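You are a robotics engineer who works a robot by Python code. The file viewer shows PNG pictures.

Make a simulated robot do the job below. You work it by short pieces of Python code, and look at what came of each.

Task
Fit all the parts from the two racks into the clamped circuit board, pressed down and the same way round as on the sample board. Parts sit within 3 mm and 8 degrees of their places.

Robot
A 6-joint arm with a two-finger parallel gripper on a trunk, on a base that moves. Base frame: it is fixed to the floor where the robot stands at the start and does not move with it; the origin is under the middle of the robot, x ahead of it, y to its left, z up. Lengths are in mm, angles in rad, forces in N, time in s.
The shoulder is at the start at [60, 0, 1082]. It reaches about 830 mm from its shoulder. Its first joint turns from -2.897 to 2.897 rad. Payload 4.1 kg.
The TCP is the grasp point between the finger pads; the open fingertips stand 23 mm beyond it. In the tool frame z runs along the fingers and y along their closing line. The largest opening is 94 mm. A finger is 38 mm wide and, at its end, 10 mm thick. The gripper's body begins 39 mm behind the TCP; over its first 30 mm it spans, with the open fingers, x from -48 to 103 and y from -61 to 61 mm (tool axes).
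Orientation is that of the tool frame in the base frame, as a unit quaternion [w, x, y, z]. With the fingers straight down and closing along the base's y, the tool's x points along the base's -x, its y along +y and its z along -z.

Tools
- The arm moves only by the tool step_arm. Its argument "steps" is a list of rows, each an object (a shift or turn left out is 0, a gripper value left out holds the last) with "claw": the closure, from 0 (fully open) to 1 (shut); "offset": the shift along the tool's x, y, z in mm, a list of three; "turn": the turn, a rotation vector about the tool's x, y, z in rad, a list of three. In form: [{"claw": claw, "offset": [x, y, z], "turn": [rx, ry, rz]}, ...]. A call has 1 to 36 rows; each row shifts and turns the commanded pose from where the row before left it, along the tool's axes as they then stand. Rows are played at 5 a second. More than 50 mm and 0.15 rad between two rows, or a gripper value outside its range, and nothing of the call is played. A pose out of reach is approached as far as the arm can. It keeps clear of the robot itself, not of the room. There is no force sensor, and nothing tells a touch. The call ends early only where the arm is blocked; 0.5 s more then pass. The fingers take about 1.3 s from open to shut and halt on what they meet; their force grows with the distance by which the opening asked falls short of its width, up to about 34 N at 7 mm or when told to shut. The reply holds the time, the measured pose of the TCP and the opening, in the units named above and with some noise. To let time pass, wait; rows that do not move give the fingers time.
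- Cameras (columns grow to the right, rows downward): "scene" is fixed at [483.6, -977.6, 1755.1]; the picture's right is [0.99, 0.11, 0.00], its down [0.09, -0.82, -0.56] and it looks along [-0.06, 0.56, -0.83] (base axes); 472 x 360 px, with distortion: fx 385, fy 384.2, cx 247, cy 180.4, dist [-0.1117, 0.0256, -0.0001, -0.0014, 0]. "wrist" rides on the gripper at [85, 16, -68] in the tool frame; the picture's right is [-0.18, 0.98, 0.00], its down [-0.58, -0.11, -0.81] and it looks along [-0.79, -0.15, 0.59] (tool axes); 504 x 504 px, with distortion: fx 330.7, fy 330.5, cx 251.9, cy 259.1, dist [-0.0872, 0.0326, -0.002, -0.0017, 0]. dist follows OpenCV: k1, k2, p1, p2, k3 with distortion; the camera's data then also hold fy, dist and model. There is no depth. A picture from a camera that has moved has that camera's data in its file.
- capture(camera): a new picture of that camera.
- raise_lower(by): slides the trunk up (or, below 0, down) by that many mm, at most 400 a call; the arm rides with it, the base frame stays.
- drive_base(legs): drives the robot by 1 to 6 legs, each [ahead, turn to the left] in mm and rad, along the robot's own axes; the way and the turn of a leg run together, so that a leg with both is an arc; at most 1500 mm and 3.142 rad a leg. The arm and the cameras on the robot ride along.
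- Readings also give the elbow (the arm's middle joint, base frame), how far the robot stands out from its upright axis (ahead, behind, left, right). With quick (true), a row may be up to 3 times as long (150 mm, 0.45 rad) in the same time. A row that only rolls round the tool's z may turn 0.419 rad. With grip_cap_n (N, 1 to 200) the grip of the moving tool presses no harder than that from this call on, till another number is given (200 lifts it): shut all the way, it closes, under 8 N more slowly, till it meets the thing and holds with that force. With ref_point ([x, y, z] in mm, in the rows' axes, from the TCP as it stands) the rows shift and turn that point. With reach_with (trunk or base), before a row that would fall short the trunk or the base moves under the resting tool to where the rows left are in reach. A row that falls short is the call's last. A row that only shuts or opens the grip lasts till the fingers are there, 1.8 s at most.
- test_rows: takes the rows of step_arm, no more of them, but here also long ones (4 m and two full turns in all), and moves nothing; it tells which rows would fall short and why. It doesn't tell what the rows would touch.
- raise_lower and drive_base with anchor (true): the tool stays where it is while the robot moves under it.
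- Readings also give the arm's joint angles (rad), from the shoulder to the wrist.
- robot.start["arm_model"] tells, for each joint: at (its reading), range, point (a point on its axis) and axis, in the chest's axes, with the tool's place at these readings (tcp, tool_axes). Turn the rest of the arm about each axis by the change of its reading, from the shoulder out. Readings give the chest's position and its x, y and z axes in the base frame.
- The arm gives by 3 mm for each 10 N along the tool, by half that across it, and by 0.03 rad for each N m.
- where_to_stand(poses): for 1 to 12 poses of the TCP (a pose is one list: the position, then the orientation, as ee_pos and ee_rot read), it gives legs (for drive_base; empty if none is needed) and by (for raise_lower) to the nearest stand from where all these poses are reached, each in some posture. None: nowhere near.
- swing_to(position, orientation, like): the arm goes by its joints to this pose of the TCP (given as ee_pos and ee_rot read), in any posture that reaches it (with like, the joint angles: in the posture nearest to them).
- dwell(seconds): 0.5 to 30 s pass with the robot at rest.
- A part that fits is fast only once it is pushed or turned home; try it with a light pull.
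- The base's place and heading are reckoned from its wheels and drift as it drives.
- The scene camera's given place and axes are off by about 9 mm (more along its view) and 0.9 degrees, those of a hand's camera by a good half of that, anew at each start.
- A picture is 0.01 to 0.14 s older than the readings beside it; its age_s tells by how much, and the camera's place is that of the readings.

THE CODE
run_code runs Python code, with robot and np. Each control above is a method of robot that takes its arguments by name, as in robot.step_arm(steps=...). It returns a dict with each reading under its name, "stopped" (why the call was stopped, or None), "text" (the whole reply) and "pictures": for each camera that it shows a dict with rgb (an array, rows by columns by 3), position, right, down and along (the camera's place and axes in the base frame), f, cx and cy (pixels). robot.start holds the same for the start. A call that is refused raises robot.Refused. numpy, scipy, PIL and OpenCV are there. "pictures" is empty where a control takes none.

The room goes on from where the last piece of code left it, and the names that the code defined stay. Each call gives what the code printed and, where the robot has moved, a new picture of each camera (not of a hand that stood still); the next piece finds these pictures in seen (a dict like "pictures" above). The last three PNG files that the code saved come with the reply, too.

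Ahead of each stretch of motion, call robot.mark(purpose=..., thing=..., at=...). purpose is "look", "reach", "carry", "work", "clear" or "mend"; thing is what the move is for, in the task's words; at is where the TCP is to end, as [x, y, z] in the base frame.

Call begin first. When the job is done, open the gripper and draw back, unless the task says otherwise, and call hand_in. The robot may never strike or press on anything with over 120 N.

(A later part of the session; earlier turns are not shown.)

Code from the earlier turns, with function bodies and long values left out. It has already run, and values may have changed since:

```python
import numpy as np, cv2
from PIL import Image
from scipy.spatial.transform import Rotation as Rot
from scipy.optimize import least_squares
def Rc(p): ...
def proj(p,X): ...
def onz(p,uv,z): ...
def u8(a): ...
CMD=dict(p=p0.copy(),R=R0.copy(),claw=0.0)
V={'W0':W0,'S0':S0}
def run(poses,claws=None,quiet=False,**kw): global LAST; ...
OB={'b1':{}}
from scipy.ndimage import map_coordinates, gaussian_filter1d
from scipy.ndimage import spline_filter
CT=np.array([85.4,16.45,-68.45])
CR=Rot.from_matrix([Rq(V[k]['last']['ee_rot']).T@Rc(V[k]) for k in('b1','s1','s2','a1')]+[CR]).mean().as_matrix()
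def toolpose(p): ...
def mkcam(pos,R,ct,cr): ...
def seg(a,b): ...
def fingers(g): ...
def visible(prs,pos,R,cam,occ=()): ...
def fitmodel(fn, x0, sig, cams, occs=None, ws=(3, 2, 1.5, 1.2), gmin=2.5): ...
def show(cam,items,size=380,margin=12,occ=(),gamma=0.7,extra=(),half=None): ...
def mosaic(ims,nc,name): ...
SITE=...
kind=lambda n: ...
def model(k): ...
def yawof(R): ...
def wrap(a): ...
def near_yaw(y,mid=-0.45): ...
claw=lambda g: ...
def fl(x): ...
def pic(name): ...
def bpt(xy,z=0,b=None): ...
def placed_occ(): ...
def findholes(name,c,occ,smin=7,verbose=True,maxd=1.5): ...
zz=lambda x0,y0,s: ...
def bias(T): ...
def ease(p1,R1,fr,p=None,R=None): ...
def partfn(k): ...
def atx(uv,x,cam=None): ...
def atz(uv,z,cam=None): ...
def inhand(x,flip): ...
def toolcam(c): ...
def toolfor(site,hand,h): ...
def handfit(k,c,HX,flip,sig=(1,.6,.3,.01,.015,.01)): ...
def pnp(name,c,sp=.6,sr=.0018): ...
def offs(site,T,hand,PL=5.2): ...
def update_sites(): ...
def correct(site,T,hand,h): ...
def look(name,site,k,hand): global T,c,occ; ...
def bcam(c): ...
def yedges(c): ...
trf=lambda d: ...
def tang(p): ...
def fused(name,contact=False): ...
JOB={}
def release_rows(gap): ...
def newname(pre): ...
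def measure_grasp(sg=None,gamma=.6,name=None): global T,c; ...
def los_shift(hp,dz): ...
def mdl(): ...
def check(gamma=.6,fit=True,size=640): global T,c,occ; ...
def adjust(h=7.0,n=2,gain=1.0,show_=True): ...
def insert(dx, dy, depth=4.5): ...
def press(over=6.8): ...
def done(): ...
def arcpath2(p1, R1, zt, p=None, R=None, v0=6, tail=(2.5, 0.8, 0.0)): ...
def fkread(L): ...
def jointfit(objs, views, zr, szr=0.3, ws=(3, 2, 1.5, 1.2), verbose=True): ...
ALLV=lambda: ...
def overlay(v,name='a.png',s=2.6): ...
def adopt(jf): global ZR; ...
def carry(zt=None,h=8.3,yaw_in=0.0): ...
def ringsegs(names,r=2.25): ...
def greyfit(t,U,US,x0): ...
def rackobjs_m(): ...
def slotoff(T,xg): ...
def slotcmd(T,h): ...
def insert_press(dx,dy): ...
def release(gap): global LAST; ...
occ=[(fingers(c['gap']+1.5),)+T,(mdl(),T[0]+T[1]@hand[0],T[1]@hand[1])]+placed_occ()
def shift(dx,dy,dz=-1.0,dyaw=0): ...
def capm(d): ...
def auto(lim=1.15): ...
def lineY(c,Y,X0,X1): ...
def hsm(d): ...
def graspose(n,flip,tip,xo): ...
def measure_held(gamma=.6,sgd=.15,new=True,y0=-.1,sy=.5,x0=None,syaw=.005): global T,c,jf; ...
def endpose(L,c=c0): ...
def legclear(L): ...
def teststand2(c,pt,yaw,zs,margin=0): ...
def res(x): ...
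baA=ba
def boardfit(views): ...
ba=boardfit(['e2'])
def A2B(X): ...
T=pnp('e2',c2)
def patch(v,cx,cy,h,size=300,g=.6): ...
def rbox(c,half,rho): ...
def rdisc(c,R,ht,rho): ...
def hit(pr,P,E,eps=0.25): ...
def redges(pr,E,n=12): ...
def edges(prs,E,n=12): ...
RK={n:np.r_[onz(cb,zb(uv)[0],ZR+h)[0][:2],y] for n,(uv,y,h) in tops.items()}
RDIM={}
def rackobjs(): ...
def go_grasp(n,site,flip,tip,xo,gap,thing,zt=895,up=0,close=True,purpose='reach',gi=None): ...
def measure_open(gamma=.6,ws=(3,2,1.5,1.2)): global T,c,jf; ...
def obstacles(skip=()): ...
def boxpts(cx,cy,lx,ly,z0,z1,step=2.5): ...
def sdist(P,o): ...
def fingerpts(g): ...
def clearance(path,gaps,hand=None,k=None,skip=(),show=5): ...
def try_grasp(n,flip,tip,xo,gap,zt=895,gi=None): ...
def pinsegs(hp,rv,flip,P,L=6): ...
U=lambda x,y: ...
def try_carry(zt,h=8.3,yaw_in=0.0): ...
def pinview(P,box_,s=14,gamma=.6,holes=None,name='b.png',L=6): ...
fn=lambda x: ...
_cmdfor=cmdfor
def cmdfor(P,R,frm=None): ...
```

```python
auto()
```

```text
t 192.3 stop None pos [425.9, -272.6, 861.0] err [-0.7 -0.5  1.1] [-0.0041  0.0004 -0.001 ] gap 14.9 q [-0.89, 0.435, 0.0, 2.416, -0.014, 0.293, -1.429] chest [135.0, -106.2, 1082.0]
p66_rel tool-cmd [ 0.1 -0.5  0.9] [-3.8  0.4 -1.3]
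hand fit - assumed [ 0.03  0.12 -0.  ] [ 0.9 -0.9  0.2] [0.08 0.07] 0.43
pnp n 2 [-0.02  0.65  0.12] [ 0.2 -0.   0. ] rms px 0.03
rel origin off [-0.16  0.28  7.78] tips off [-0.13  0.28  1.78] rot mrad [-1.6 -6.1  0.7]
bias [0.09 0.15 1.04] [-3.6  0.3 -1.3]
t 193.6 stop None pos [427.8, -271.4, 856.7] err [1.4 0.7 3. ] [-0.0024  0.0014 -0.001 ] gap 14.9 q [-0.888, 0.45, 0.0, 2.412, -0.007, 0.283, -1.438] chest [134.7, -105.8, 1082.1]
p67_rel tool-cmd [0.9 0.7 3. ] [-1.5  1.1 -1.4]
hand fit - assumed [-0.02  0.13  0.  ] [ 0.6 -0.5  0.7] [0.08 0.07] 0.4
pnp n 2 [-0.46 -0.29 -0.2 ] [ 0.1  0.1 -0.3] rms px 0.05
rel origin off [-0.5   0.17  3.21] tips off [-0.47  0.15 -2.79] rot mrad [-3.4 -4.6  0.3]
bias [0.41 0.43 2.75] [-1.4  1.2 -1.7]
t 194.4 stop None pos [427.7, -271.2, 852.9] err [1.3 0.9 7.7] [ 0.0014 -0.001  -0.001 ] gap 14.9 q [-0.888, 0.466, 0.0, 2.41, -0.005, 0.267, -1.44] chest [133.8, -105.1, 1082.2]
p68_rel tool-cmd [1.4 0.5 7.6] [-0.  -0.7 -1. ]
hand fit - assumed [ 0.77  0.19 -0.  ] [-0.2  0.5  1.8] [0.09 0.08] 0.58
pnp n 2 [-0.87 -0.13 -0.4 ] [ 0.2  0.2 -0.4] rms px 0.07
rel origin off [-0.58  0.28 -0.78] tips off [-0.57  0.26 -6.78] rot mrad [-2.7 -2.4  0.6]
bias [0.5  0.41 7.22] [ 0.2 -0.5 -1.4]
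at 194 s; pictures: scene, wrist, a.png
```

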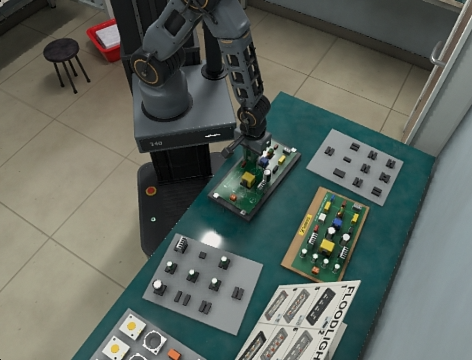

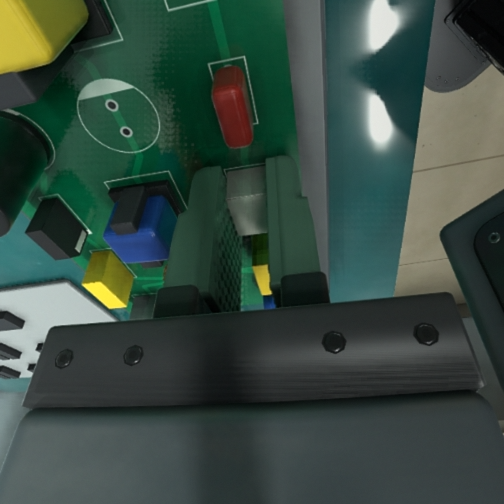

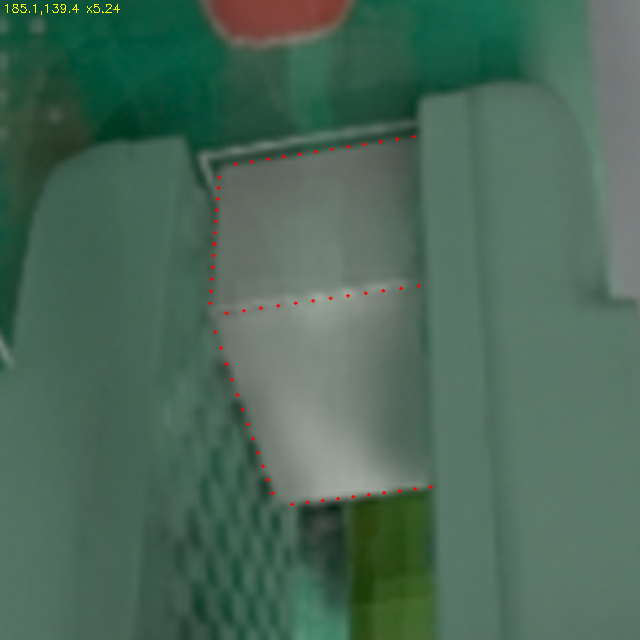

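```python
release(23)
print([ (n,'Tv' in V[n]) for n in V]); print(baA.keys(), ba.keys())
```

```text
t 195.3 stop None pos [427.5, -273.0, 849.9] err [ 1.1 -0.9 -0.6] [ 0.0014 -0.001  -0.001 ] gap 22.7 q [-0.885, 0.471, 0.0, 2.41, -0.005, 0.264, -1.442] chest [134.5, -105.5, 1081.8]
placed ['y2', 'org', 'tr', 'blu', 'y1', 'fus', 'grey', 'br', 'C2', 'hs2', 'var', 'tor', 'red', 'rel']
[('W0', False), ('S0', False), ('b1', False), ('s1', False), ('s2', False), ('a1', False), ('g1', False), ('h1', False), ('p1', True), ('p2', True), ('p3', True), ('p4', True), ('p5', True), ('p6', True), ('p7', True), ('p8', True), ('g1_org', False), ('p2_org', True), ('p3_org', True), ('p4_org', True), ('p5_org', True), ('p6_org', True), ('g7_tr', False), ('h8_tr', False), ('p9_tr', True), ('p10_tr', True), ('p11_tr', True), ('h12_blu', False), ('p13_blu', True), ('p14_blu', True), ('p15_blu', True), ('h16_y2', False), ('p17_y2', True), ('p18_y2', True), ('p19_y2', True), ('h20_fus', False), ('p21_fus', True), ('p22_fus', True), ('p23_fus', True), ('h24_grey', False), ('p25_grey', True), ('p26_grey', True), ('p27_grey', True), ('h28_br', False), ('m1', False), ('m2', False), ('m3', False), ('m4', False), ('h29_grey2', False), ('p30_grey2', True), ('p31_grey2', True), ('p32_grey2', True), ('r1', False), ('h33_br2', False), ('p34_br2', True), ('p35_br2', True), ('p36_br2', True), ('p37_br2', True), ('h38_C', False), ('p39_C', True), ('p40_C', True), ('p41_C', True), ('p42_C', True), ('ghs', False), ('h43_hs', False), ('p44_hs', True), ('p45_hs', True), ('p46_hs', True), ('e1', False), ('e2', False), ('B1', False), ('g47_var', False), ('h48_var', False), ('p49_var', True), ('p50_var', True), ('p51_var', True), ('g52_tor', False), ('h53_tor', False), ('p54_tor', True), ('p55_tor', True), ('p56_tor',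 True), ('g57_red', False), ('h58_red', False), ('p59_red', True), ('p60_red', True), ('p61_red', True), ('p62_red', True), ('g63_rel', False), ('h64_rel', False), ('p65_rel', True), ('p66_rel', True), ('p67_rel', True), ('p68_rel', True)]
dict_keys(['ct', 'cr', 'P', 'C', 'T', 'board', 'Rb', 'holes', 'samp', 'size', 'st']) dict_keys(['ct', 'cr', 'P', 'C', 'T', 'board', 'Rb', 'holes', 'samp', 'size', 'st'])
at 195 s; pictures: scene, wrist
```

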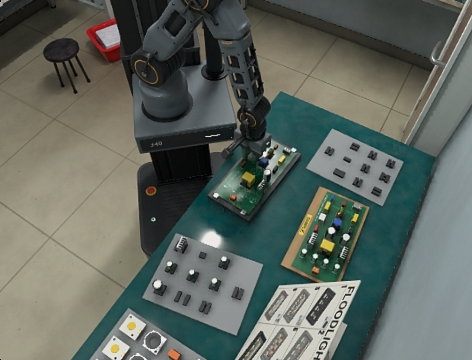

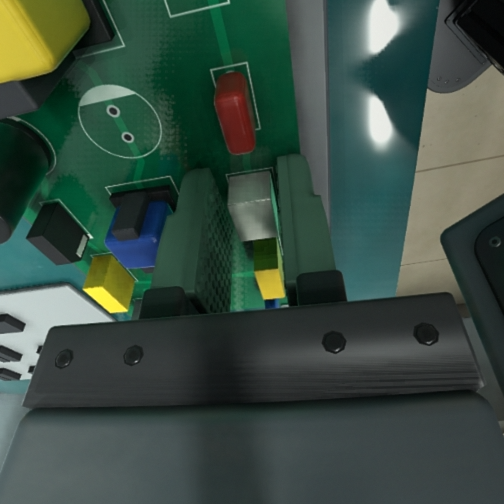

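```python
print(list(baA['T']), np.round(baA['board'],1), np.round(ba['board'],1), ba['size'])
def camof(name):
    b=baA if list(V).index(name)<list(V).index('B1') else ba
    Tt=baA['T'][name] if (b is baA and name in baA['T']) else V[name]['Tv']
    cm=mkcam(*Tt,CT,CR); cm['rgb']=V[name]['rgb']; return cm,b
def bortho(cm,b,X0=-145,X1=145,Y0=-72,Y1=72,s=4):
    X,Y=np.meshgrid(np.arange(X0,X1,1/s),np.arange(Y1,Y0,-1/s)); W=b['board'][:3]+np.stack([X,Y,0*X],-1).reshape(-1,3)@b['Rb'].T
    uv=proj(cm,W).reshape(*X.shape,2).astype(np.float32); q=((W-cm['position'])@Rc(cm)); bad=(q[:,2]<10)|(np.hypot(q[:,0],q[:,1])>1.3*q[:,2]); uv[bad.reshape(X.shape)]=-10
    return u8(cv2.remap(cm['rgb'].astype(np.float32),uv[...,0],uv[...,1],cv2.INTER_CUBIC))
Image.fromarray(np.vstack([bortho(*camof(n)) for n in('b1','p2_org')])).save('a.png')
Image.fromarray(np.vstack([bortho(*camof(n)) for n in('p9_tr','p44_hs')])).save('b.png')
```

```text
['b1', 's1', 's2', 'a1', 'g1', 'p1', 'p7', 'p2_org', 'p9_tr', 'p13_blu', 'p17_y2', 'p34_br2'] [ 454.1 -317.7  823.7   -2.1    0.     0. ] [ 446.3 -322.7  823.8   -2.1   -0.    -0. ] [263.99724188 124.30438345]
at 195 s; pictures: a.png, b.png
```

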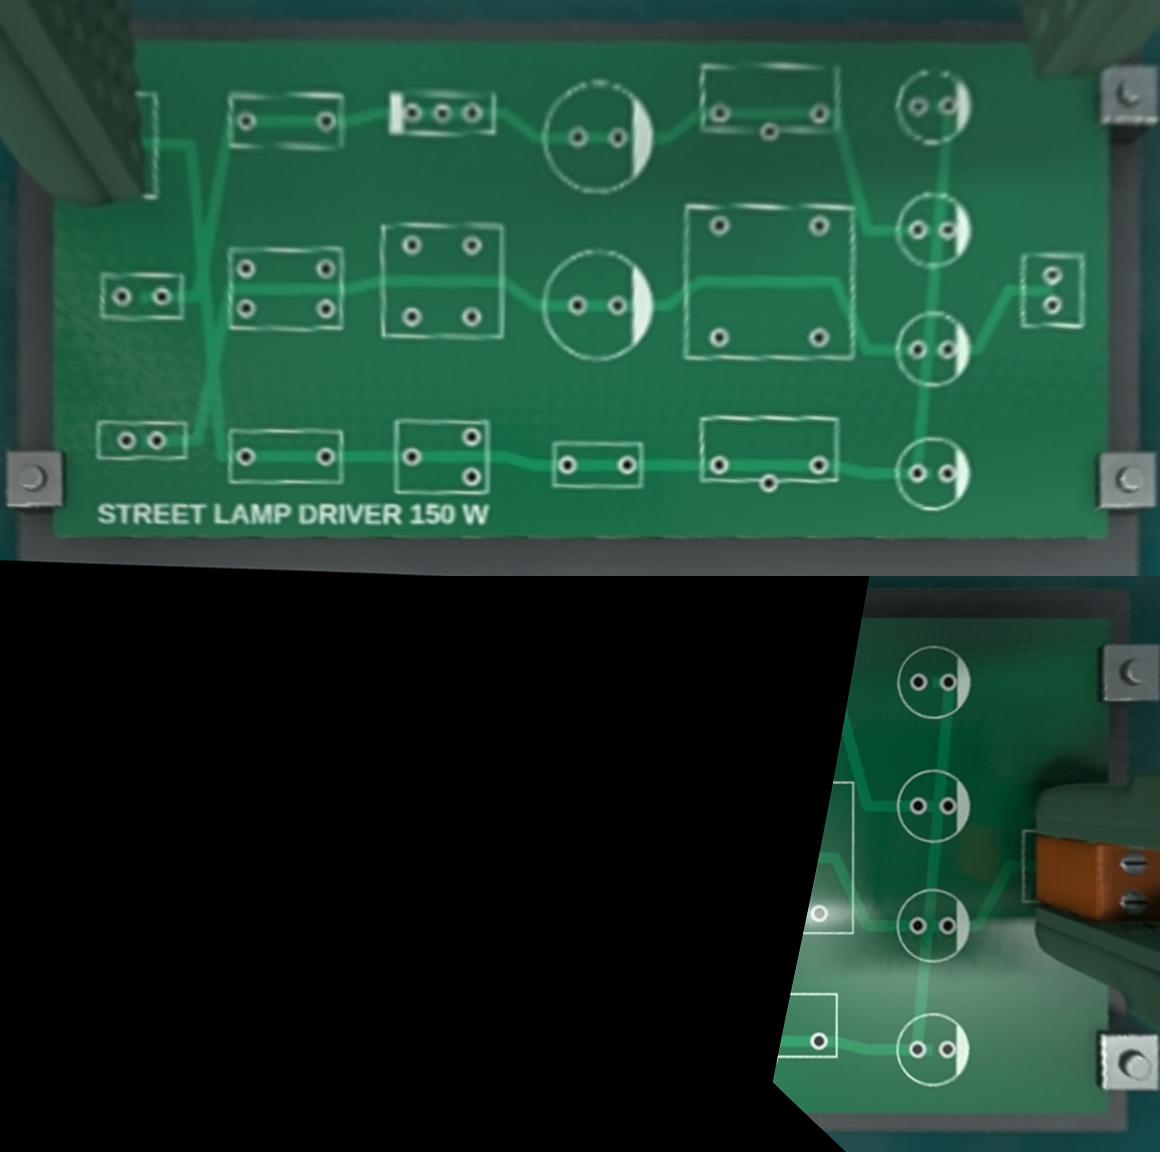

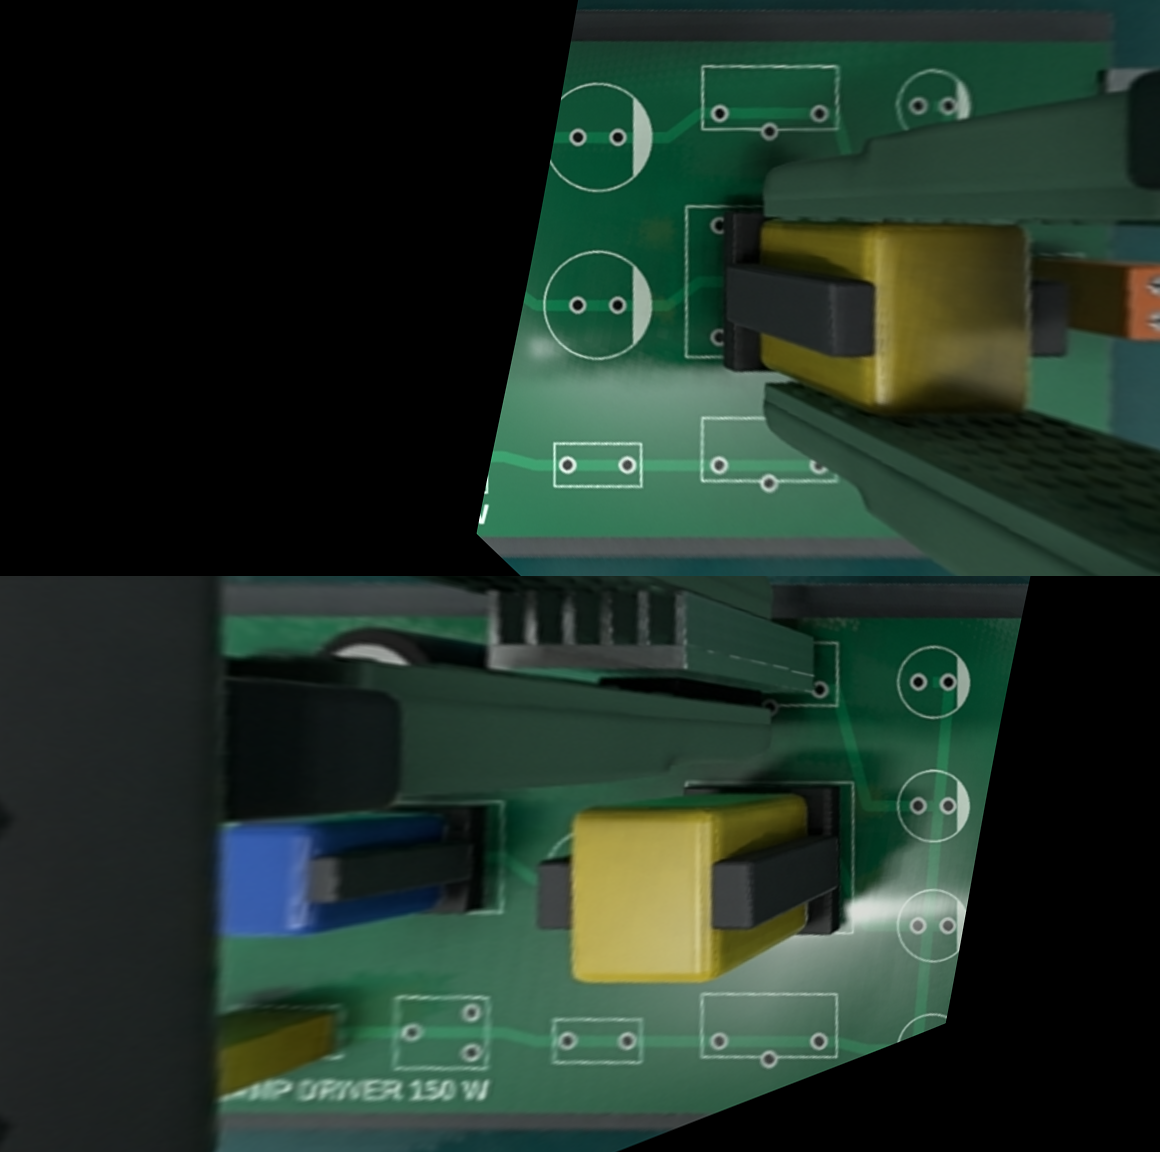

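```python
SZ={'y':(28,13),'tor':(28,20),'blu':(30,28),'tr':(42,38),'rel':(23,18),'red':(22,11),'br':(26,10),'hs':(34,15.7),'org':(15,18),'fus':(20,11),'var':(22,9),'C':13.5,'c':8.9}
SILK=[]  # (id, point, normal)
for n,xy in SITE.items():
    k=kind(n)
    if k not in SZ: continue
    xy=np.array(xy,float)+([0,-.7] if k=='hs' else 0)
    if np.ndim(SZ[k])==0:
        r=SZ[k]
        for a in np.arange(1.0,2*np.pi-1.0,1.3/r): d=np.array([np.cos(a),np.sin(a)]); SILK.append([n+'o',xy+r*d,d])
    else:
        w,h=SZ[k]
        for ax,(L,Wd) in enumerate(((w,h),(h,w))):
            for s_ in(-1,1):
                if k=='br' and ax==0 and s_<0: continue
                for t_ in np.arange(-Wd/2+1.8,Wd/2-1.7,1.3):
                    p=np.zeros(2); p[ax]=s_*L/2; p[1-ax]=t_; d=np.zeros(2); d[ax]=s_
                    if min(np.hypot(*(xy+p-np.array(q))) for q in ba['holes'].values())<3.9: continue
                    SILK.append([n+'xy'[ax]+'-+'[s_>0],xy+p,d])
SID=np.array([s_[0] for s_ in SILK]); SP=np.array([s_[1] for s_ in SILK]); SN=np.array([s_[2] for s_ in SILK])
def ridges(cm,b,occ=(),w=1.6,cmin=14):
    P3=b['board'][:3]+np.c_[SP,np.zeros(len(SP))]@b['Rb'].T; N3=np.c_[SN,np.zeros(len(SP))]@b['Rb'].T; T3=np.cross(N3,b['Rb'][:,2])
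    q=(P3-cm['position'])@Rc(cm); uv=proj(cm,P3)
    ok=(q[:,2]>20)&(np.hypot(q[:,0],q[:,1])<1.1*q[:,2])&(uv[:,0]>6)&(uv[:,0]<497)&(uv[:,1]>6)&(uv[:,1]<322-.07*uv[:,0])
    for o,po,Ro in occ:
        for pr in o:
            if pr['t']=='l': continue
            for dn in(-.8,.8):
                i=np.where(ok)[0]
                if len(i): ok[i[hit(pr,(P3[i]+dn*N3[i]-po)@Ro,(cm['position']-po)@Ro,eps=-.1)]]=False
    im=cm['rgb'].astype(np.float32).min(2); sp_=spline_filter(im,3); s=np.arange(-w-1,w+1.01,.05); out=[]
    for i in np.where(ok)[0]:
        prof=np.mean([map_coordinates(sp_,proj(cm,P3[i]+s[:,None]*N3[i]+t_*T3[i]).T[::-1],order=3,prefilter=False) for t_ in(-.45,0,.45)],0)
        g=gaussian_filter1d(prof,3); k=16; sc=g[k:-k]-np.maximum(g[:-2*k],g[2*k:]); j=int(np.argmax(np.where(abs(s[k:-k])<w,sc,-99)))
        if sc[j]<cmin: continue
        j+=k; j=j-6+int(np.argmax(g[j-6:j+7])); out.append((i,s[j],proj(cm,P3[i]+s[j]*N3[i])[0],float(sc.max())))
    return out
from collections import defaultdict
acc=defaultdict(list)
for nme in ['p1','p7','p2_org','p9_tr','p13_blu','p17_y2','p34_br2','p44_hs','p39_C','p59_red','p65_rel','p49_var','b1']:
    cm,b=camof(nme); Tt=(cm['position']-Rc(cm)@CR.T@CT,Rc(cm)@CR.T)
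    R_=ridges(cm,b,[(fingers(V[nme]['last']['finger_gap']+1.5),)+Tt],cmin=25); g=defaultdict(list)
    for i,d,uv,sc in R_: g[SID[i]].append((i,d))
    for k,v in g.items():
        d=np.array([x[1] for x in v])
        if len(v)>=4 and np.median(abs(d-np.median(d)))<.15: acc[k].append((nme,round(float(np.median(d)),2),len(v)))
for k in sorted(acc): print(k,[(a[:5],d,n) for a,d,n in acc[k]])
```

```text
C1o [('p9_tr', -0.15, 45), ('p17_y', -0.2, 10), ('p34_b', -0.15, 32), ('p44_h', -0.1, 5), ('p39_C', -0.15, 33), ('p59_r', -0.2, 37), ('p65_r', -0.15, 45), ('b1', -0.15, 42)]
C2o [('p9_tr', -0.15, 27), ('p13_b', -0.15, 24), ('p17_y', -0.15, 26), ('p34_b', -0.15, 45), ('p39_C', -0.15, 31), ('p59_r', -0.15, 11), ('p65_r', -0.15, 17), ('b1', -0.15, 25)]
blux+ [('p34_b', -0.1, 13), ('p65_r', -0.1, 19), ('b1', -0.05, 19)]
blux- [('p1', -0.3, 11), ('p7', -0.25, 11), ('p13_b', -0.25, 19), ('p17_y', -0.25, 7), ('p39_C', -0.25, 19), ('p49_v', -0.15, 5), ('b1', -0.25, 17)]
bluy+ [('p13_b', -0.23, 8), ('p34_b', -0.15, 11), ('b1', -0.1, 13)]
bluy- [('p1', -0.1, 21), ('p7', -0.1, 21), ('p13_b', -0.1, 7), ('p17_y', -0.0, 10), ('p44_h', -0.15, 5), ('p65_r', -0.05, 11), ('p49_v', -0.15, 5), ('b1', -0.15, 19)]
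brx+ [('p13_b', -0.15, 5), ('p34_b', -0.1, 5), ('b1', -0.1, 5)]
bry+ [('p13_b', -0.25, 17), ('p17_y', -0.2, 15)]
bry- [('p13_b', -0.05, 17), ('p17_y', -0.05, 16), ('p59_r', 0.02, 18), ('p65_r', -0.0, 18), ('b1', 0.07, 12)]
c1o [('p2_or', -0.13, 30), ('p44_h', -0.2, 8), ('p39_C', -0.1, 9), ('b1', -0.1, 30)]
c2o [('p2_or', -0.05, 30), ('p44_h', -0.03, 24), ('b1', -0.05, 30)]
c3o [('p2_or', -0.1, 30), ('p44_h', -0.1, 30), ('p39_C', -0.0, 8), ('b1', -0.1, 25)]
c4o [('p2_or', -0.1, 30), ('p9_tr', -0.1, 18), ('p44_h', -0.1, 30), ('p39_C', -0.2, 5), ('b1', -0.03, 12)]
fusx+ [('p1', -0.1, 6), ('p7', -0.05, 6), ('p17_y', -0.05, 6), ('p49_v', 0.1, 6), ('b1', -0.15, 5)]
fusx- [('p1', -0.2, 6), ('p7', -0.25, 6), ('p17_y', -0.25, 6), ('b1', -0.08, 6)]
fusy+ [('p1', -0.15, 13), ('p7', -0.15, 13), ('p17_y', -0.15, 13), ('b1', -0.15, 10)]
fusy- [('p1', -0.15, 13), ('p7', -0.15, 13), ('p17_y', -0.15, 13), ('p34_b', -0.18, 4), ('p49_v', -0.15, 13), ('b1', -0.25, 12)]
hs1x+ [('p2_or', -0.1, 10), ('p44_h', -0.1, 10), ('p59_r', -0.1, 10), ('b1', -0.15, 10)]
hs1x- [('p9_tr', -0.25, 10), ('p44_h', -0.2, 10), ('p39_C', -0.1, 10), ('p59_r', -0.25, 10), ('b1', -0.25, 10)]
hs1y+ [('p2_or', 0.15, 7), ('p9_tr', 0.15, 11), ('p44_h', 0.15, 24), ('p39_C', 0.15, 23), ('p59_r', 0.15, 24), ('b1', 0.15, 24)]
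hs1y- [('p2_or', -0.2, 9), ('p9_tr', -0.15, 18), ('p44_h', -0.15, 18), ('p39_C', -0.18, 18), ('p59_r', -0.15, 18), ('b1', -0.28, 18)]
hs2x+ [('p9_tr', -0.05, 10), ('p44_h', -0.1, 10)]
hs2x- [('p9_tr', -0.25, 10), ('b1', -0.23, 8)]
hs2y+ [('p9_tr', 0.15, 24), ('p13_b', 0.15, 24), ('b1', 0.15, 11)]
hs2y- [('p9_tr', -0.15, 18), ('p13_b', -0.1, 16), ('p44_h', -0.15, 9), ('b1', 0.1, 5)]
orgx+ [('b1', -0.1, 10)]
orgx- [('p2_or', -0.25, 12), ('b1', -0.18, 12)]
orgy+ [('b1', -0.35, 7)]
orgy- [('b1', -0.2, 8)]
redy+ [('p1', -0.15, 15), ('p7', -0.15, 8), ('p9_tr', -0.15, 15), ('p34_b', -0.15, 10), ('p44_h', -0.15, 15), ('p39_C', -0.15, 15), ('p59_r', -0.15, 5), ('b1', -0.15, 15)]
redy- [('p1', -0.1, 15), ('p7', -0.03, 8), ('p9_tr', -0.15, 15), ('p44_h', -0.15, 15), ('p39_C', -0.15, 15), ('p65_r', -0.1, 15), ('b1', -0.2, 15)]
relx+ [('p1', -0.05, 7), ('p7', -0.1, 8), ('p13_b', -0.1, 11), ('p34_b', -0.15, 12), ('p39_C', -0.1, 12), ('p65_r', -0.18, 12), ('b1', -0.05, 12)]
relx- [('p1', -0.18, 12), ('p7', -0.2, 11), ('p13_b', -0.1, 12), ('p34_b', -0.2, 7), ('p39_C', -0.2, 7), ('b1', -0.2, 12)]
rely+ [('p1', -0.25, 15), ('p7', -0.25, 15), ('p13_b', -0.25, 12), ('p34_b', -0.2, 15), ('p44_h', -0.1, 15), ('p39_C', -0.25, 15), ('b1', -0.2, 15)]
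rely- [('p1', -0.1, 15), ('p7', -0.1, 15), ('p13_b', -0.1, 15), ('p34_b', -0.08, 14), ('p44_h', -0.15, 15), ('p39_C', -0.1, 9), ('b1', -0.1, 15)]
torx+ [('p1', -0.2, 13), ('p7', -0.2, 13), ('p13_b', -0.25, 13), ('p17_y', -0.25, 13), ('p49_v', -0.25, 13), ('b1', -0.15, 12)]
torx- [('p1', -0.2, 13), ('p7', -0.2, 13), ('p13_b', -0.25, 13), ('p17_y', -0.2, 13), ('p34_b', -0.18, 6), ('p49_v', -0.25, 13), ('b1', -0.1, 11)]
tory+ [('p1', -0.2, 19), ('p7', -0.2, 17), ('p13_b', -0.2, 19), ('p17_y', -0.2, 19), ('p34_b', -0.15, 13), ('p49_v', -0.25, 19), ('b1', -0.33, 12)]
tory- [('p1', -0.05, 19), ('p7', -0.1, 19), ('p13_b', -0.1, 19), ('p17_y', -0.0, 19), ('p34_b', -0.1, 11), ('p49_v', -0.1, 19), ('b1', -0.05, 16)]
trx+ [('p2_or', -0.1, 27), ('p44_h', -0.1, 20), ('p59_r', -0.2, 27), ('b1', -0.2, 23)]
trx- [('p9_tr', -0.25, 27), ('p39_C', -0.13, 6), ('p59_r', -0.25, 5), ('p65_r', -0.23, 6), ('b1', -0.2, 23)]
try+ [('p9_tr', -0.25, 8), ('p44_h', -0.25, 10), ('b1', -0.3, 24)]
try- [('p2_or', -0.1, 7), ('p9_tr', -0.15, 6), ('p13_b', -0.05, 5), ('p59_r', -0.1, 24), ('b1', 0.07, 30)]
varx+ [('p1', -0.15, 5), ('p7', -0.05, 5), ('p13_b', -0.05, 5), ('p17_y', -0.1, 5), ('b1', -0.15, 5)]
varx- [('p17_y', -0.25, 5), ('b1', -0.1, 5)]
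vary+ [('p1', -0.15, 15), ('p7', -0.15, 11), ('p17_y', -0.15, 15), ('p34_b', -0.15, 15), ('b1', -0.1, 15)]
vary- [('p1', -0.15, 10), ('p7', -0.1, 4), ('p17_y', -0.15, 15), ('p34_b', -0.15, 15), ('b1', -0.1, 15)]
y1x+ [('p1', -0.23, 8), ('p7', -0.1, 8), ('p13_b', -0.25, 8), ('p49_v', -0.2, 8), ('b1', -0.15, 8)]
y1x- [('p1', -0.15, 8), ('p7', -0.18, 8), ('p13_b', -0.25, 8), ('p17_y', -0.23, 8), ('b1', -0.15, 8)]
y1y+ [('p1', -0.15, 19), ('p7', -0.15, 19), ('p13_b', -0.15, 19), ('p17_y', -0.15, 6), ('p34_b', -0.18, 4), ('b1', -0.1, 19)]
y1y- [('p1', -0.15, 19), ('p7', -0.15, 19), ('p13_b', -0.15, 19), ('p17_y', -0.15, 5), ('p49_v', -0.25, 19), ('b1', -0.15, 19)]
y2x+ [('p49_v', -0.35, 4)]
y2x- [('p1', -0.2, 8), ('p7', -0.2, 8), ('p17_y', -0.18, 8)]
y2y+ [('p1', -0.1, 9)]
y2y- [('p1', -0.2, 9), ('p13_b', -0.2, 18), ('p17_y', -0.2, 19), ('p59_r', -0.05, 12), ('p65_r', -0.1, 19), ('p49_v', -0.1, 19), ('b1', -0.05, 10)]
at 195 s; pictures: none, as the robot has not moved
```

```python
for k in set(SID):
    d=np.median([a[1] for a in acc[k]]) if k in acc and len(acc[k])>=2 else -0.15
    SP[SID==k]+=d*SN[SID==k]
_pnp=pnp
def pnp(name,c,sp=.6,sr=.0018,holes=True,occs=None,verbose=True):
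    T0=toolpose(V[name]); ns=[n for n in OB[name] if n[0]=='B' and n[1:] in ba['holes']] if holes else []
    X=np.array([bpt(ba['holes'][n[1:]]) for n in ns]); U=np.array([OB[name][n] for n in ns]); d=np.zeros(6); oc=occ if occs is None else occs
    cam=lambda d:mkcam(T0[0]+d[:3],Rot.from_rotvec(d[3:]).as_matrix()@T0[1],CT,CR); I=np.zeros(0,int); UV=np.zeros((0,2))
    def res(d):
        cm=cam(d); e=(proj(cm,X)-U).ravel()/.2 if len(ns) else np.zeros(0)
        if len(I):
            q=((onz(cm,UV,ba['board'][2])-ba['board'][:3])@ba['Rb'])[:,:2]; e=np.r_[e,((q-SP[I])*SN[I]).sum(1)/.2]
        return np.r_[d[:3]/sp,d[3:]/sr,e/np.sqrt(np.sqrt(1+(e/1.5)**2))]
    if len(ns): d=least_squares(res,d,x_scale=[1]*3+[.003]*3).x
    for w in((1.0,.5) if len(ns)>1 else(1.6,.8,.5)):
        cm=cam(d); cm['rgb']=V[name]['rgb']; R_=ridges(cm,ba,oc,w=w,cmin=12); I=np.array([r[0] for r in R_],int); UV=np.array([r[2] for r in R_]).reshape(-1,2)
        f=least_squares(res,d,x_scale=[1]*3+[.003]*3); d=f.x
    C=np.linalg.inv(f.jac.T@f.jac); J=np.c_[np.eye(3),-np.cross(np.eye(3),[0,0,-36.])]; sdp=np.sqrt(np.diag(ba['Rb'].T@J@C@J.T@ba['Rb']))
    if verbose: print('pnp holes',len(ns),'lines',len(I),len(set(SID[I])),d[:3].round(2),(d[3:]*1e3).round(1),'median res mm',round(float(np.median(abs(f.fun[6+2*len(ns):]))*.2),3) if len(I) else None,'sd',sdp.round(2))
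    T=(T0[0]+d[:3],Rot.from_rotvec(d[3:]).as_matrix()@T0[1]); c.update(mkcam(*T,CT,CR)); c['T']=T; c['ridge']=UV; return T
Tsave=T
for nme,upto in(('p54_tor',11),('p56_tor',11),('p59_red',12),('p62_red',12),('p65_rel',13),('p68_rel',13)):
    Tr=toolpose(V[nme]); oc=[(fingers(V[nme]['last']['finger_gap']+1.5),)+Tr]+placed_occ()[:upto+1]
    for hh in(True,False):
        Tn=pnp(nme,{},holes=hh,occs=oc); To=V[nme]['Tv']; print('   ',nme,'vs holes only at pins',(((Tn[0]+Tn[1]@[0,0,36])-(To[0]+To[1]@[0,0,36]))@ba['Rb']).round(2))
```

```text
pnp holes 3 lines 181 19 [-0.7   0.38  0.87] [ 0.7  1.2 -0.3] median res mm 0.006 sd [0.03 0.02 0.06]
    p54_tor vs holes only at pins [0.16 0.07 0.32]
pnp holes 0 lines 181 19 [-0.72  0.38  0.87] [ 0.7  1.  -0.2] median res mm 0.003 sd [0.04 0.02 0.06]
    p54_tor vs holes only at pins [0.16 0.07 0.32]
pnp holes 3 lines 168 17 [-0.51 -0.42  0.2 ] [ 1.1  1.6 -0.9] median res mm 0.003 sd [0.04 0.02 0.05]
    p56_tor vs holes only at pins [0.11 0.05 0.08]
pnp holes 0 lines 168 17 [-0.52 -0.42  0.19] [ 1.3  1.2 -0.8] median res mm 0.003 sd [0.04 0.02 0.06]
    p56_tor vs holes only at pins [0.1  0.05 0.07]
pnp holes 5 lines 219 19 [-0.69 -0.47  0.31] [ 0.3  0.8 -0.5] median res mm 0.004 sd [0.04 0.03 0.08]
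    p59_red vs holes only at pins [ 0.05 -0.03  0.12]
pnp holes 0 lines 219 19 [-0.69 -0.46  0.32] [ 0.1  0.9 -0.6] median res mm 0.005 sd [0.05 0.04 0.09]
    p59_red vs holes only at pins [ 0.05 -0.03  0.13]
pnp holes 5 lines 203 19 [-0.39 -0.43  0.5 ] [-0.1  0.7 -0.6] median res mm 0.002 sd [0.05 0.04 0.08]
    p62_red vs holes only at pins [ 0.04 -0.01  0.08]
pnp holes 0 lines 203 19 [-0.38 -0.43  0.51] [-0.2  0.7 -0.8] median res mm 0.002 sd [0.06 0.04 0.09]
    p62_red vs holes only at pins [ 0.04 -0.01  0.08]
pnp holes 3 lines 182 17 [0.27 0.25 0.  ] [ 0.2 -0.2 -0.4] median res mm 0.046 sd [0.06 0.04 0.1 ]
    p65_rel vs holes only at pins [-0.03  0.03 -0.08]
pnp holes 0 lines 182 17 [ 0.27  0.25 -0.01] [ 0.1 -0.3 -0.3] median res mm 0.046 sd [0.07 0.05 0.12]
    p65_rel vs holes only at pins [-0.03  0.03 -0.09]
pnp holes 2 lines 179 17 [-1.28 -0.17  0.13] [-1.3 -0.6 -1.4] median res mm 0.048 sd [0.06 0.05 0.1 ]
    p68_rel vs holes only at pins [ 0.27 -0.29  0.53]
pnp holes 0 lines 179 17 [-1.28 -0.17  0.12] [-1.3 -0.7 -1.4] median res mm 0.047 sd [0.06 0.05 0.11]
    p68_rel vs holes only at pins [ 0.27 -0.29  0.52]
at 195 s; pictures: none, as the robot has not moved
```

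```python
T=Tsave
print(RK['hs'],np.round(RDIM['hs'],2),{n:(np.array(xy)-SITE['hs1']).round(2) for n,xy in ba['holes'].items() if n.startswith('hs1')},{n:(np.array(xy)-SITE['hs2']).round(2) for n,xy in ba['holes'].items() if n.startswith('hs2')})
try_grasp('hs',1,13,3,32,895)
```

```text
[ 273.3114844  -583.84993421   -1.81491952] [32.08 13.29 31.93  3.    1.71 14.27  4.48 23.69] {'hs1.0': array([12.48, -4.45]), 'hs1.1': array([-0.02, -8.96]), 'hs1.2': array([-12.48,  -4.45])} {'hs2.0': array([12.46, -4.47]), 'hs2.1': array([-0.02, -8.94]), 'hs2.2': array([-12.46,  -4.43])}
tool yaw 1.33 opening at 4 every row is in reach
15 rows; clear [('f:Brel', (2.4, 1)), ('f:Rhs', (6.9, 11.5)), ('f:Bblu', (9.1, 0)), ('f:By1', (9.3, 1)), ('f:Bred', (11.3, 0)), ('f:Btor', (13.6, 0)), ('f:Btr', (14.9, 4.5))]
at 195 s; pictures: scene, wrist
```

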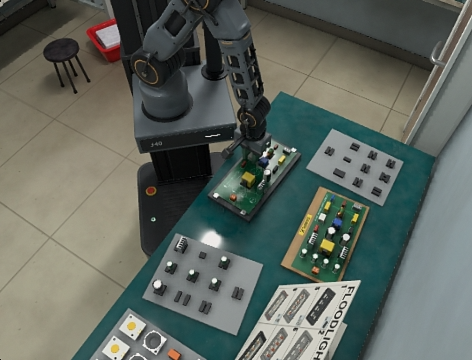

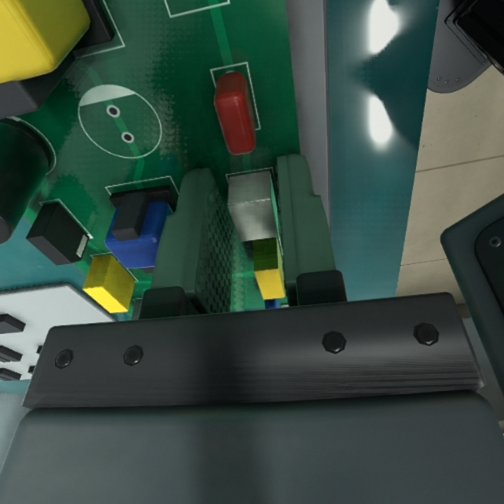

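```python
go_grasp('hs','hs1',1,13,3,32,'heat sink with transistor',zt=895,close=False)
measure_open(gamma=.7,ws=(2,1.5,1.2,1.0))
```

```text
15 rows, opening set at 4
t 198.7 stop None pos [271.6, -581.7, 849.3] err [ 0.1 -1.8  0.2] [ 0.0013 -0.0012  0.0011] gap 31.6 q [0.024, 0.707, 0.0, 1.892, -0.005, 0.545, -2.615] chest [134.4, -105.5, 1081.9]
g69_hs tool-cmd [ 0.4 -1.3  0.1] [ 0.9 -0.5  1.1]
ZR 812.84 tool-cmd [ 0.98 -1.35  0.59] read corr [ 0.59 -0.02  0.47] ['c3', 'c2', 'c1', 'hs', 'Rc1', 'Rc2', 'Rc3', 'Rhs']
in tool [ 2.32 -1.58 36.88] [ 3.  -1.1 10.6] dims [32.1 13.3 31.9  3.   1.7 14.3  4.5 23.7] vs rails [-0.15  6.9 ]
at 199 s; pictures: scene, wrist, a.png
```

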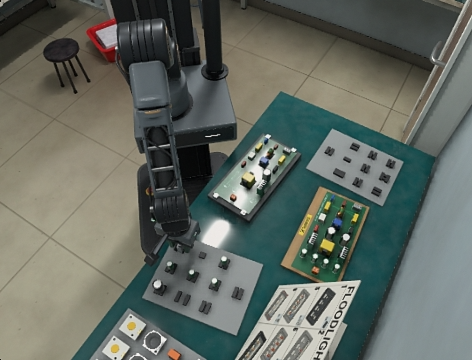

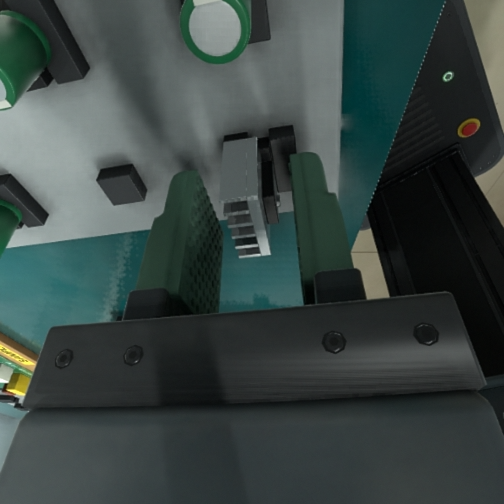

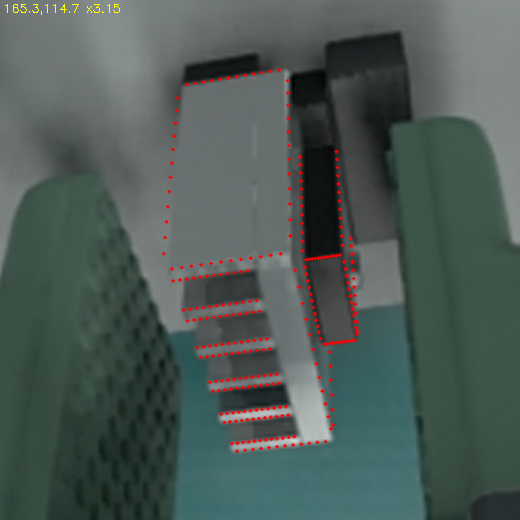

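```python
run([(CMD['p'],CMD['R'])],[1.0])
measure_held(gamma=.7,sgd=.1,y0=-2.3,sy=1)
b=try_carry(876+36.9)
```

```text
t 199.7 stop None pos [271.5, -581.8, 849.2] err [-0.  -1.9  0.1] [ 0.0013 -0.0012  0.0011] gap 16.4 q [0.024, 0.707, 0.0, 1.892, -0.007, 0.545, -2.615] chest [134.4, -105.5, 1082.0]
h70_hs tool-cmd [ 0.3 -1.4  0.1] [ 0.8 -0.4  1. ]
ZR 812.79 tool-cmd [ 0.87 -1.4   0.46] read corr [0.59 0.04 0.38] ['c3', 'c2', 'c1', 'Rc1', 'Rc2', 'Rc3', 'Rhs'] gap 16.4
before closing [ 2.29 -1.6  36.79] [ 3.3 -0.7 10.7]
held [ 2.32 -2.25 36.8 ] [-2.2 -1.1  3.4] dims [32.06 13.19 31.86  3.    1.58 14.29  4.48 23.75] [0.07 0.07] 0.42
every row is in reach
15 rows; clear [('f:Btr', (6.0, 15)), ('f:Bred', (12.0, 15)), ('p:Btr', (16.8, 14.75)), ('p:Bred', (17.0, 11.25)), ('p:clamp', (36.0, 7)), ('p:Borg', (37.9, 7.5)), ('f:Rc2', (38.7, 0)), ('p:Rc2', (39.0, 1.5))]
at 200 s; pictures: scene, wrist, a.png
```

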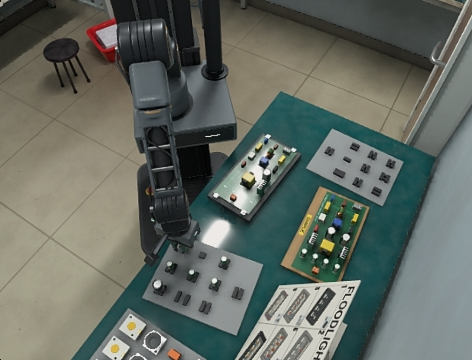

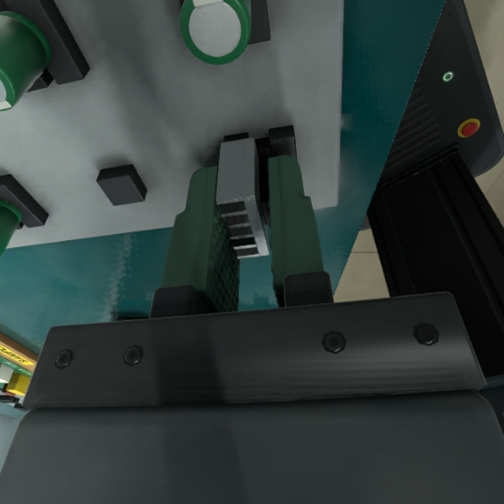

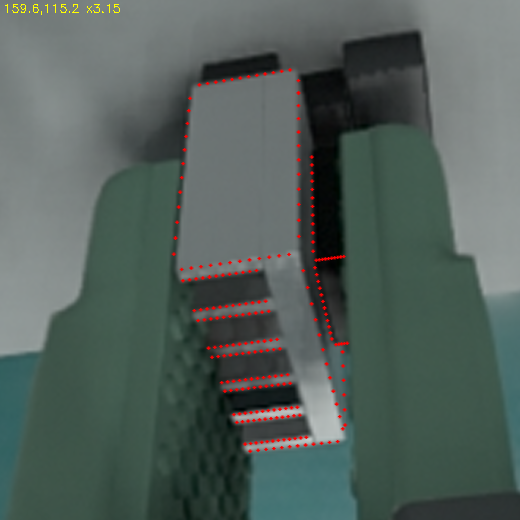

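```python
PRE=np.array([0.5,-1.0,-0.4])
def cmdfor(P,R,frm=None):
    p,Rc_=_cmdfor(P,R)
    if P[1]<-540: p=p+np.array([-1.0,0.5,0])
    else: p=p+ba['Rb']@PRE
    return p,Rc_
JOB['hp']=los_shift(JOB['hp'],-0.25); print(JOB['hp'])
carry(zt=874+36.6)
pinview([(12.5,-4.45),(0,-8.95)],(215,110,295,180),s=12,name='b.png')
```

```text
[ 2.51800797 -2.20561998 36.54681555]
13 rows
t 202.6 stop None pos [387.5, -341.4, 869.3] err [-0.8  0.3  0.7] [-0.0017 -0.0021  0.0018] gap 16.4 q [-0.62, 0.405, 0.0, 2.417, -0.021, 0.319, -1.696] chest [134.5, -105.4, 1081.9]
p71_hs tool-cmd [ 0.  -0.5  0.6] [-3.2 -0.6  1.5]
hand fit - assumed [ 0.1  -0.03  0.03] [ 1.  -1.1  1.4] [0.08 0.07] 0.45
pnp holes 7 lines 202 14 [-0.32  0.12  0.33] [-2.   1.1 -1.6] median res mm 0.049 sd [0.05 0.04 0.12]
hs1 origin off [0.75 0.15 9.11] tips off [0.8  0.14 3.11] rot mrad [-1.  -7.6  1.9]
bias [-0.32 -0.35  0.89] [-5.1  0.5 -0.1]
at 203 s; pictures: scene, wrist, a.png, b.png
```

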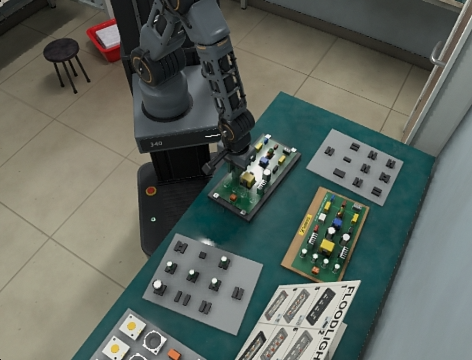

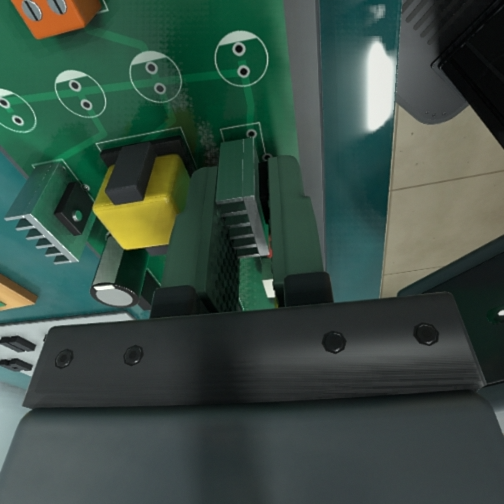

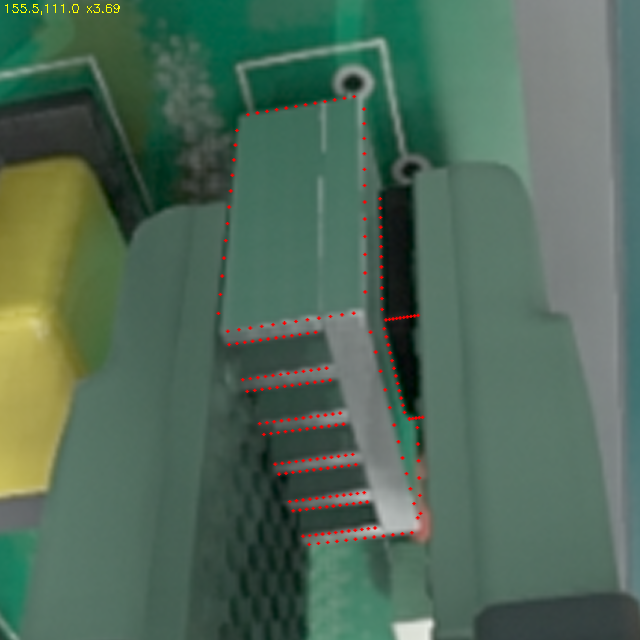

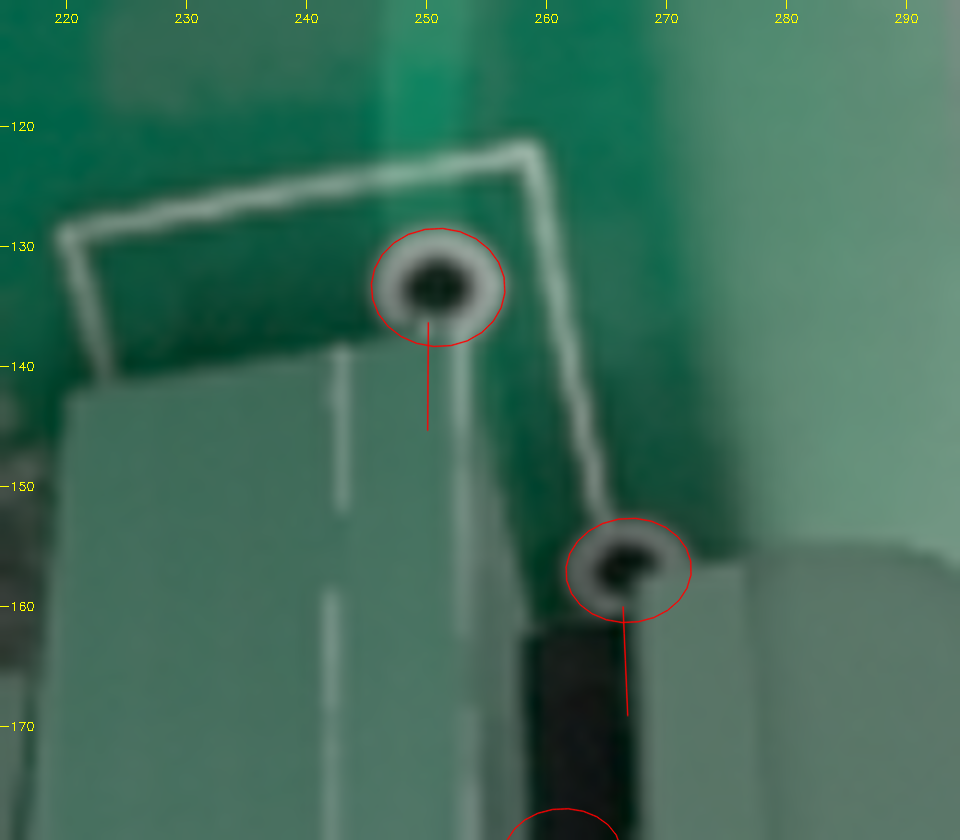

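```python
auto()
```

```text
t 203.9 stop None pos [388.3, -342.5, 861.8] err [-0.2 -1.3  0.8] [-0.0017 -0.0021  0.0018] gap 16.4 q [-0.621, 0.431, 0.0, 2.416, -0.023, 0.297, -1.693] chest [134.5, -105.5, 1081.9]
p72_hs tool-cmd [-0.  -1.1  0.9] [-3.3 -0.1  1. ]
hand fit - assumed [ 0.11 -0.03  0.03] [ 1.  -0.4  1.4] [0.09 0.07] 0.43
pnp holes 7 lines 191 12 [-0.18  0.78  0.3 ] [-1.2  1.4 -1.7] median res mm 0.048 sd [0.05 0.04 0.12]
hs1 origin off [0.13 0.09 1.82] tips off [ 0.18  0.08 -4.18] rot mrad [-2.  -7.4  1.3]
bias [-0.21 -0.33  1.21] [-4.5  1.4 -0.7]
t 204.6 stop None pos [388.0, -341.0, 860.0] err [-0.5  0.2  7.6] [-0.0011  0.0007 -0.001 ] gap 16.4 q [-0.621, 0.442, 0.0, 2.41, -0.021, 0.295, -1.695] chest [134.6, -105.0, 1082.5]
p73_hs tool-cmd [-0.1 -0.1  7.6] [-2.1  1.4 -0.3]
hand fit - assumed [0.08 0.01 0.  ] [-1.  -0.7  0.2] [0.1  0.08] 0.45
pnp holes 6 lines 192 12 [-0.1  -0.04  0.38] [-1.4  0.7 -0.3] median res mm 0.048 sd [0.05 0.04 0.12]
hs1 origin off [-0.08 -0.08 -0.01] tips off [-0.04 -0.1  -6.01] rot mrad [-3.1 -6.9  1.4]
bias [-0.23 -0.1   7.99] [-3.5  2.1 -0.6]
at 205 s; pictures: scene, wrist, a.png
```

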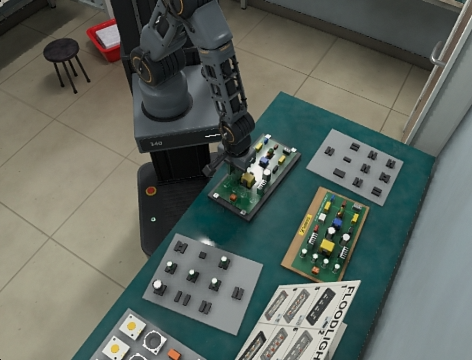

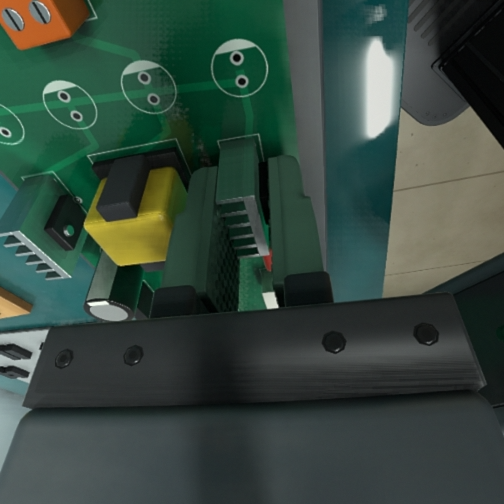

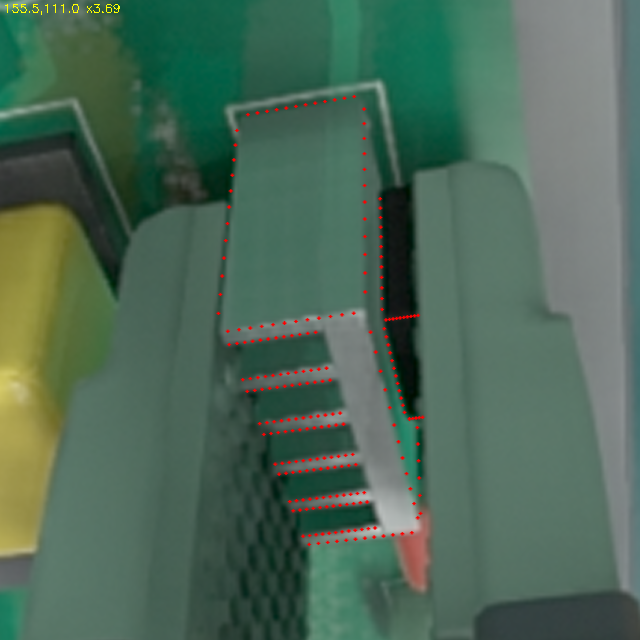

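```python
release(22)
print({n:(RK[n].round(3),np.round(RDIM[n],2)) for n in('c1','c2','c3','c4','C')},{n:(np.array(xy)-SITE[n[:2]]).round(2) for n,xy in ba['holes'].items() if n[0] in 'cC'})
try_grasp('c2',1,11,-1.8,26,897)
```

```text
t 205.8 stop None pos [389.1, -342.3, 859.1] err [ 0.6 -1.1  0.6] [-0.0007 -0.0038  0.0035] gap 21.5 q [-0.62, 0.442, 0.0, 2.414, -0.009, 0.286, -1.709] chest [134.1, -104.7, 1082.8]
placed ['y2', 'org', 'tr', 'blu', 'y1', 'fus', 'grey', 'br', 'C2', 'hs2', 'var', 'tor', 'red', 'rel', 'hs1']
{'c1': (array([ 388.417, -614.433,    1.3  ]), array([ 7.8 , 26.01,  5.78,  6.68,  8.14])), 'c2': (array([ 252.949, -642.782,   -1.846]), array([ 7.68, 26.16,  5.76,  6.6 ,  7.76])), 'c3': (array([ 312.848, -658.864,    1.343]), array([ 7.65, 26.16,  5.75,  6.47,  8.11])), 'c4': (array([ 372.865, -673.783,   -1.82 ]), array([ 7.46, 25.76,  5.61,  6.63,  7.8 ])), 'C': (array([ 237.014, -702.511,    1.309]), array([12.12, 36.08,  9.01, 10.13, 11.94]))} {'C1.0': array([ 4.99, -0.01]), 'C1.1': array([-4.99,  0.01]), 'C2.0': array([ 4.99, -0.01]), 'C2.1': array([-4.99,  0.01]), 'c1.0': array([ 3.76, -0.01]), 'c1.1': array([-3.76,  0.01]), 'c2.0': array([ 3.74, -0.01]), 'c2.1': array([-3.74,  0.01]), 'c3.0': array([ 3.75, -0.01]), 'c3.1': array([-3.75,  0.01]), 'c4.0': array([ 3.75, -0.  ]), 'c4.1': array([-3.75,  0.  ])}
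tool yaw 1.3 opening at 4 every row is in reach
14 rows; clear [('f:Bhs1', (2.0, 0)), ('f:Btr', (3.8, 0)), ('f:Rc2', (5.3, 14)), ('f:Bred', (11.9, 0)), ('f:Rc3', (28.9, 14)), ('f:RC', (30.6, 14)), ('f:Borg', (34.4, 4))]
at 206 s; pictures: scene, wrist
```

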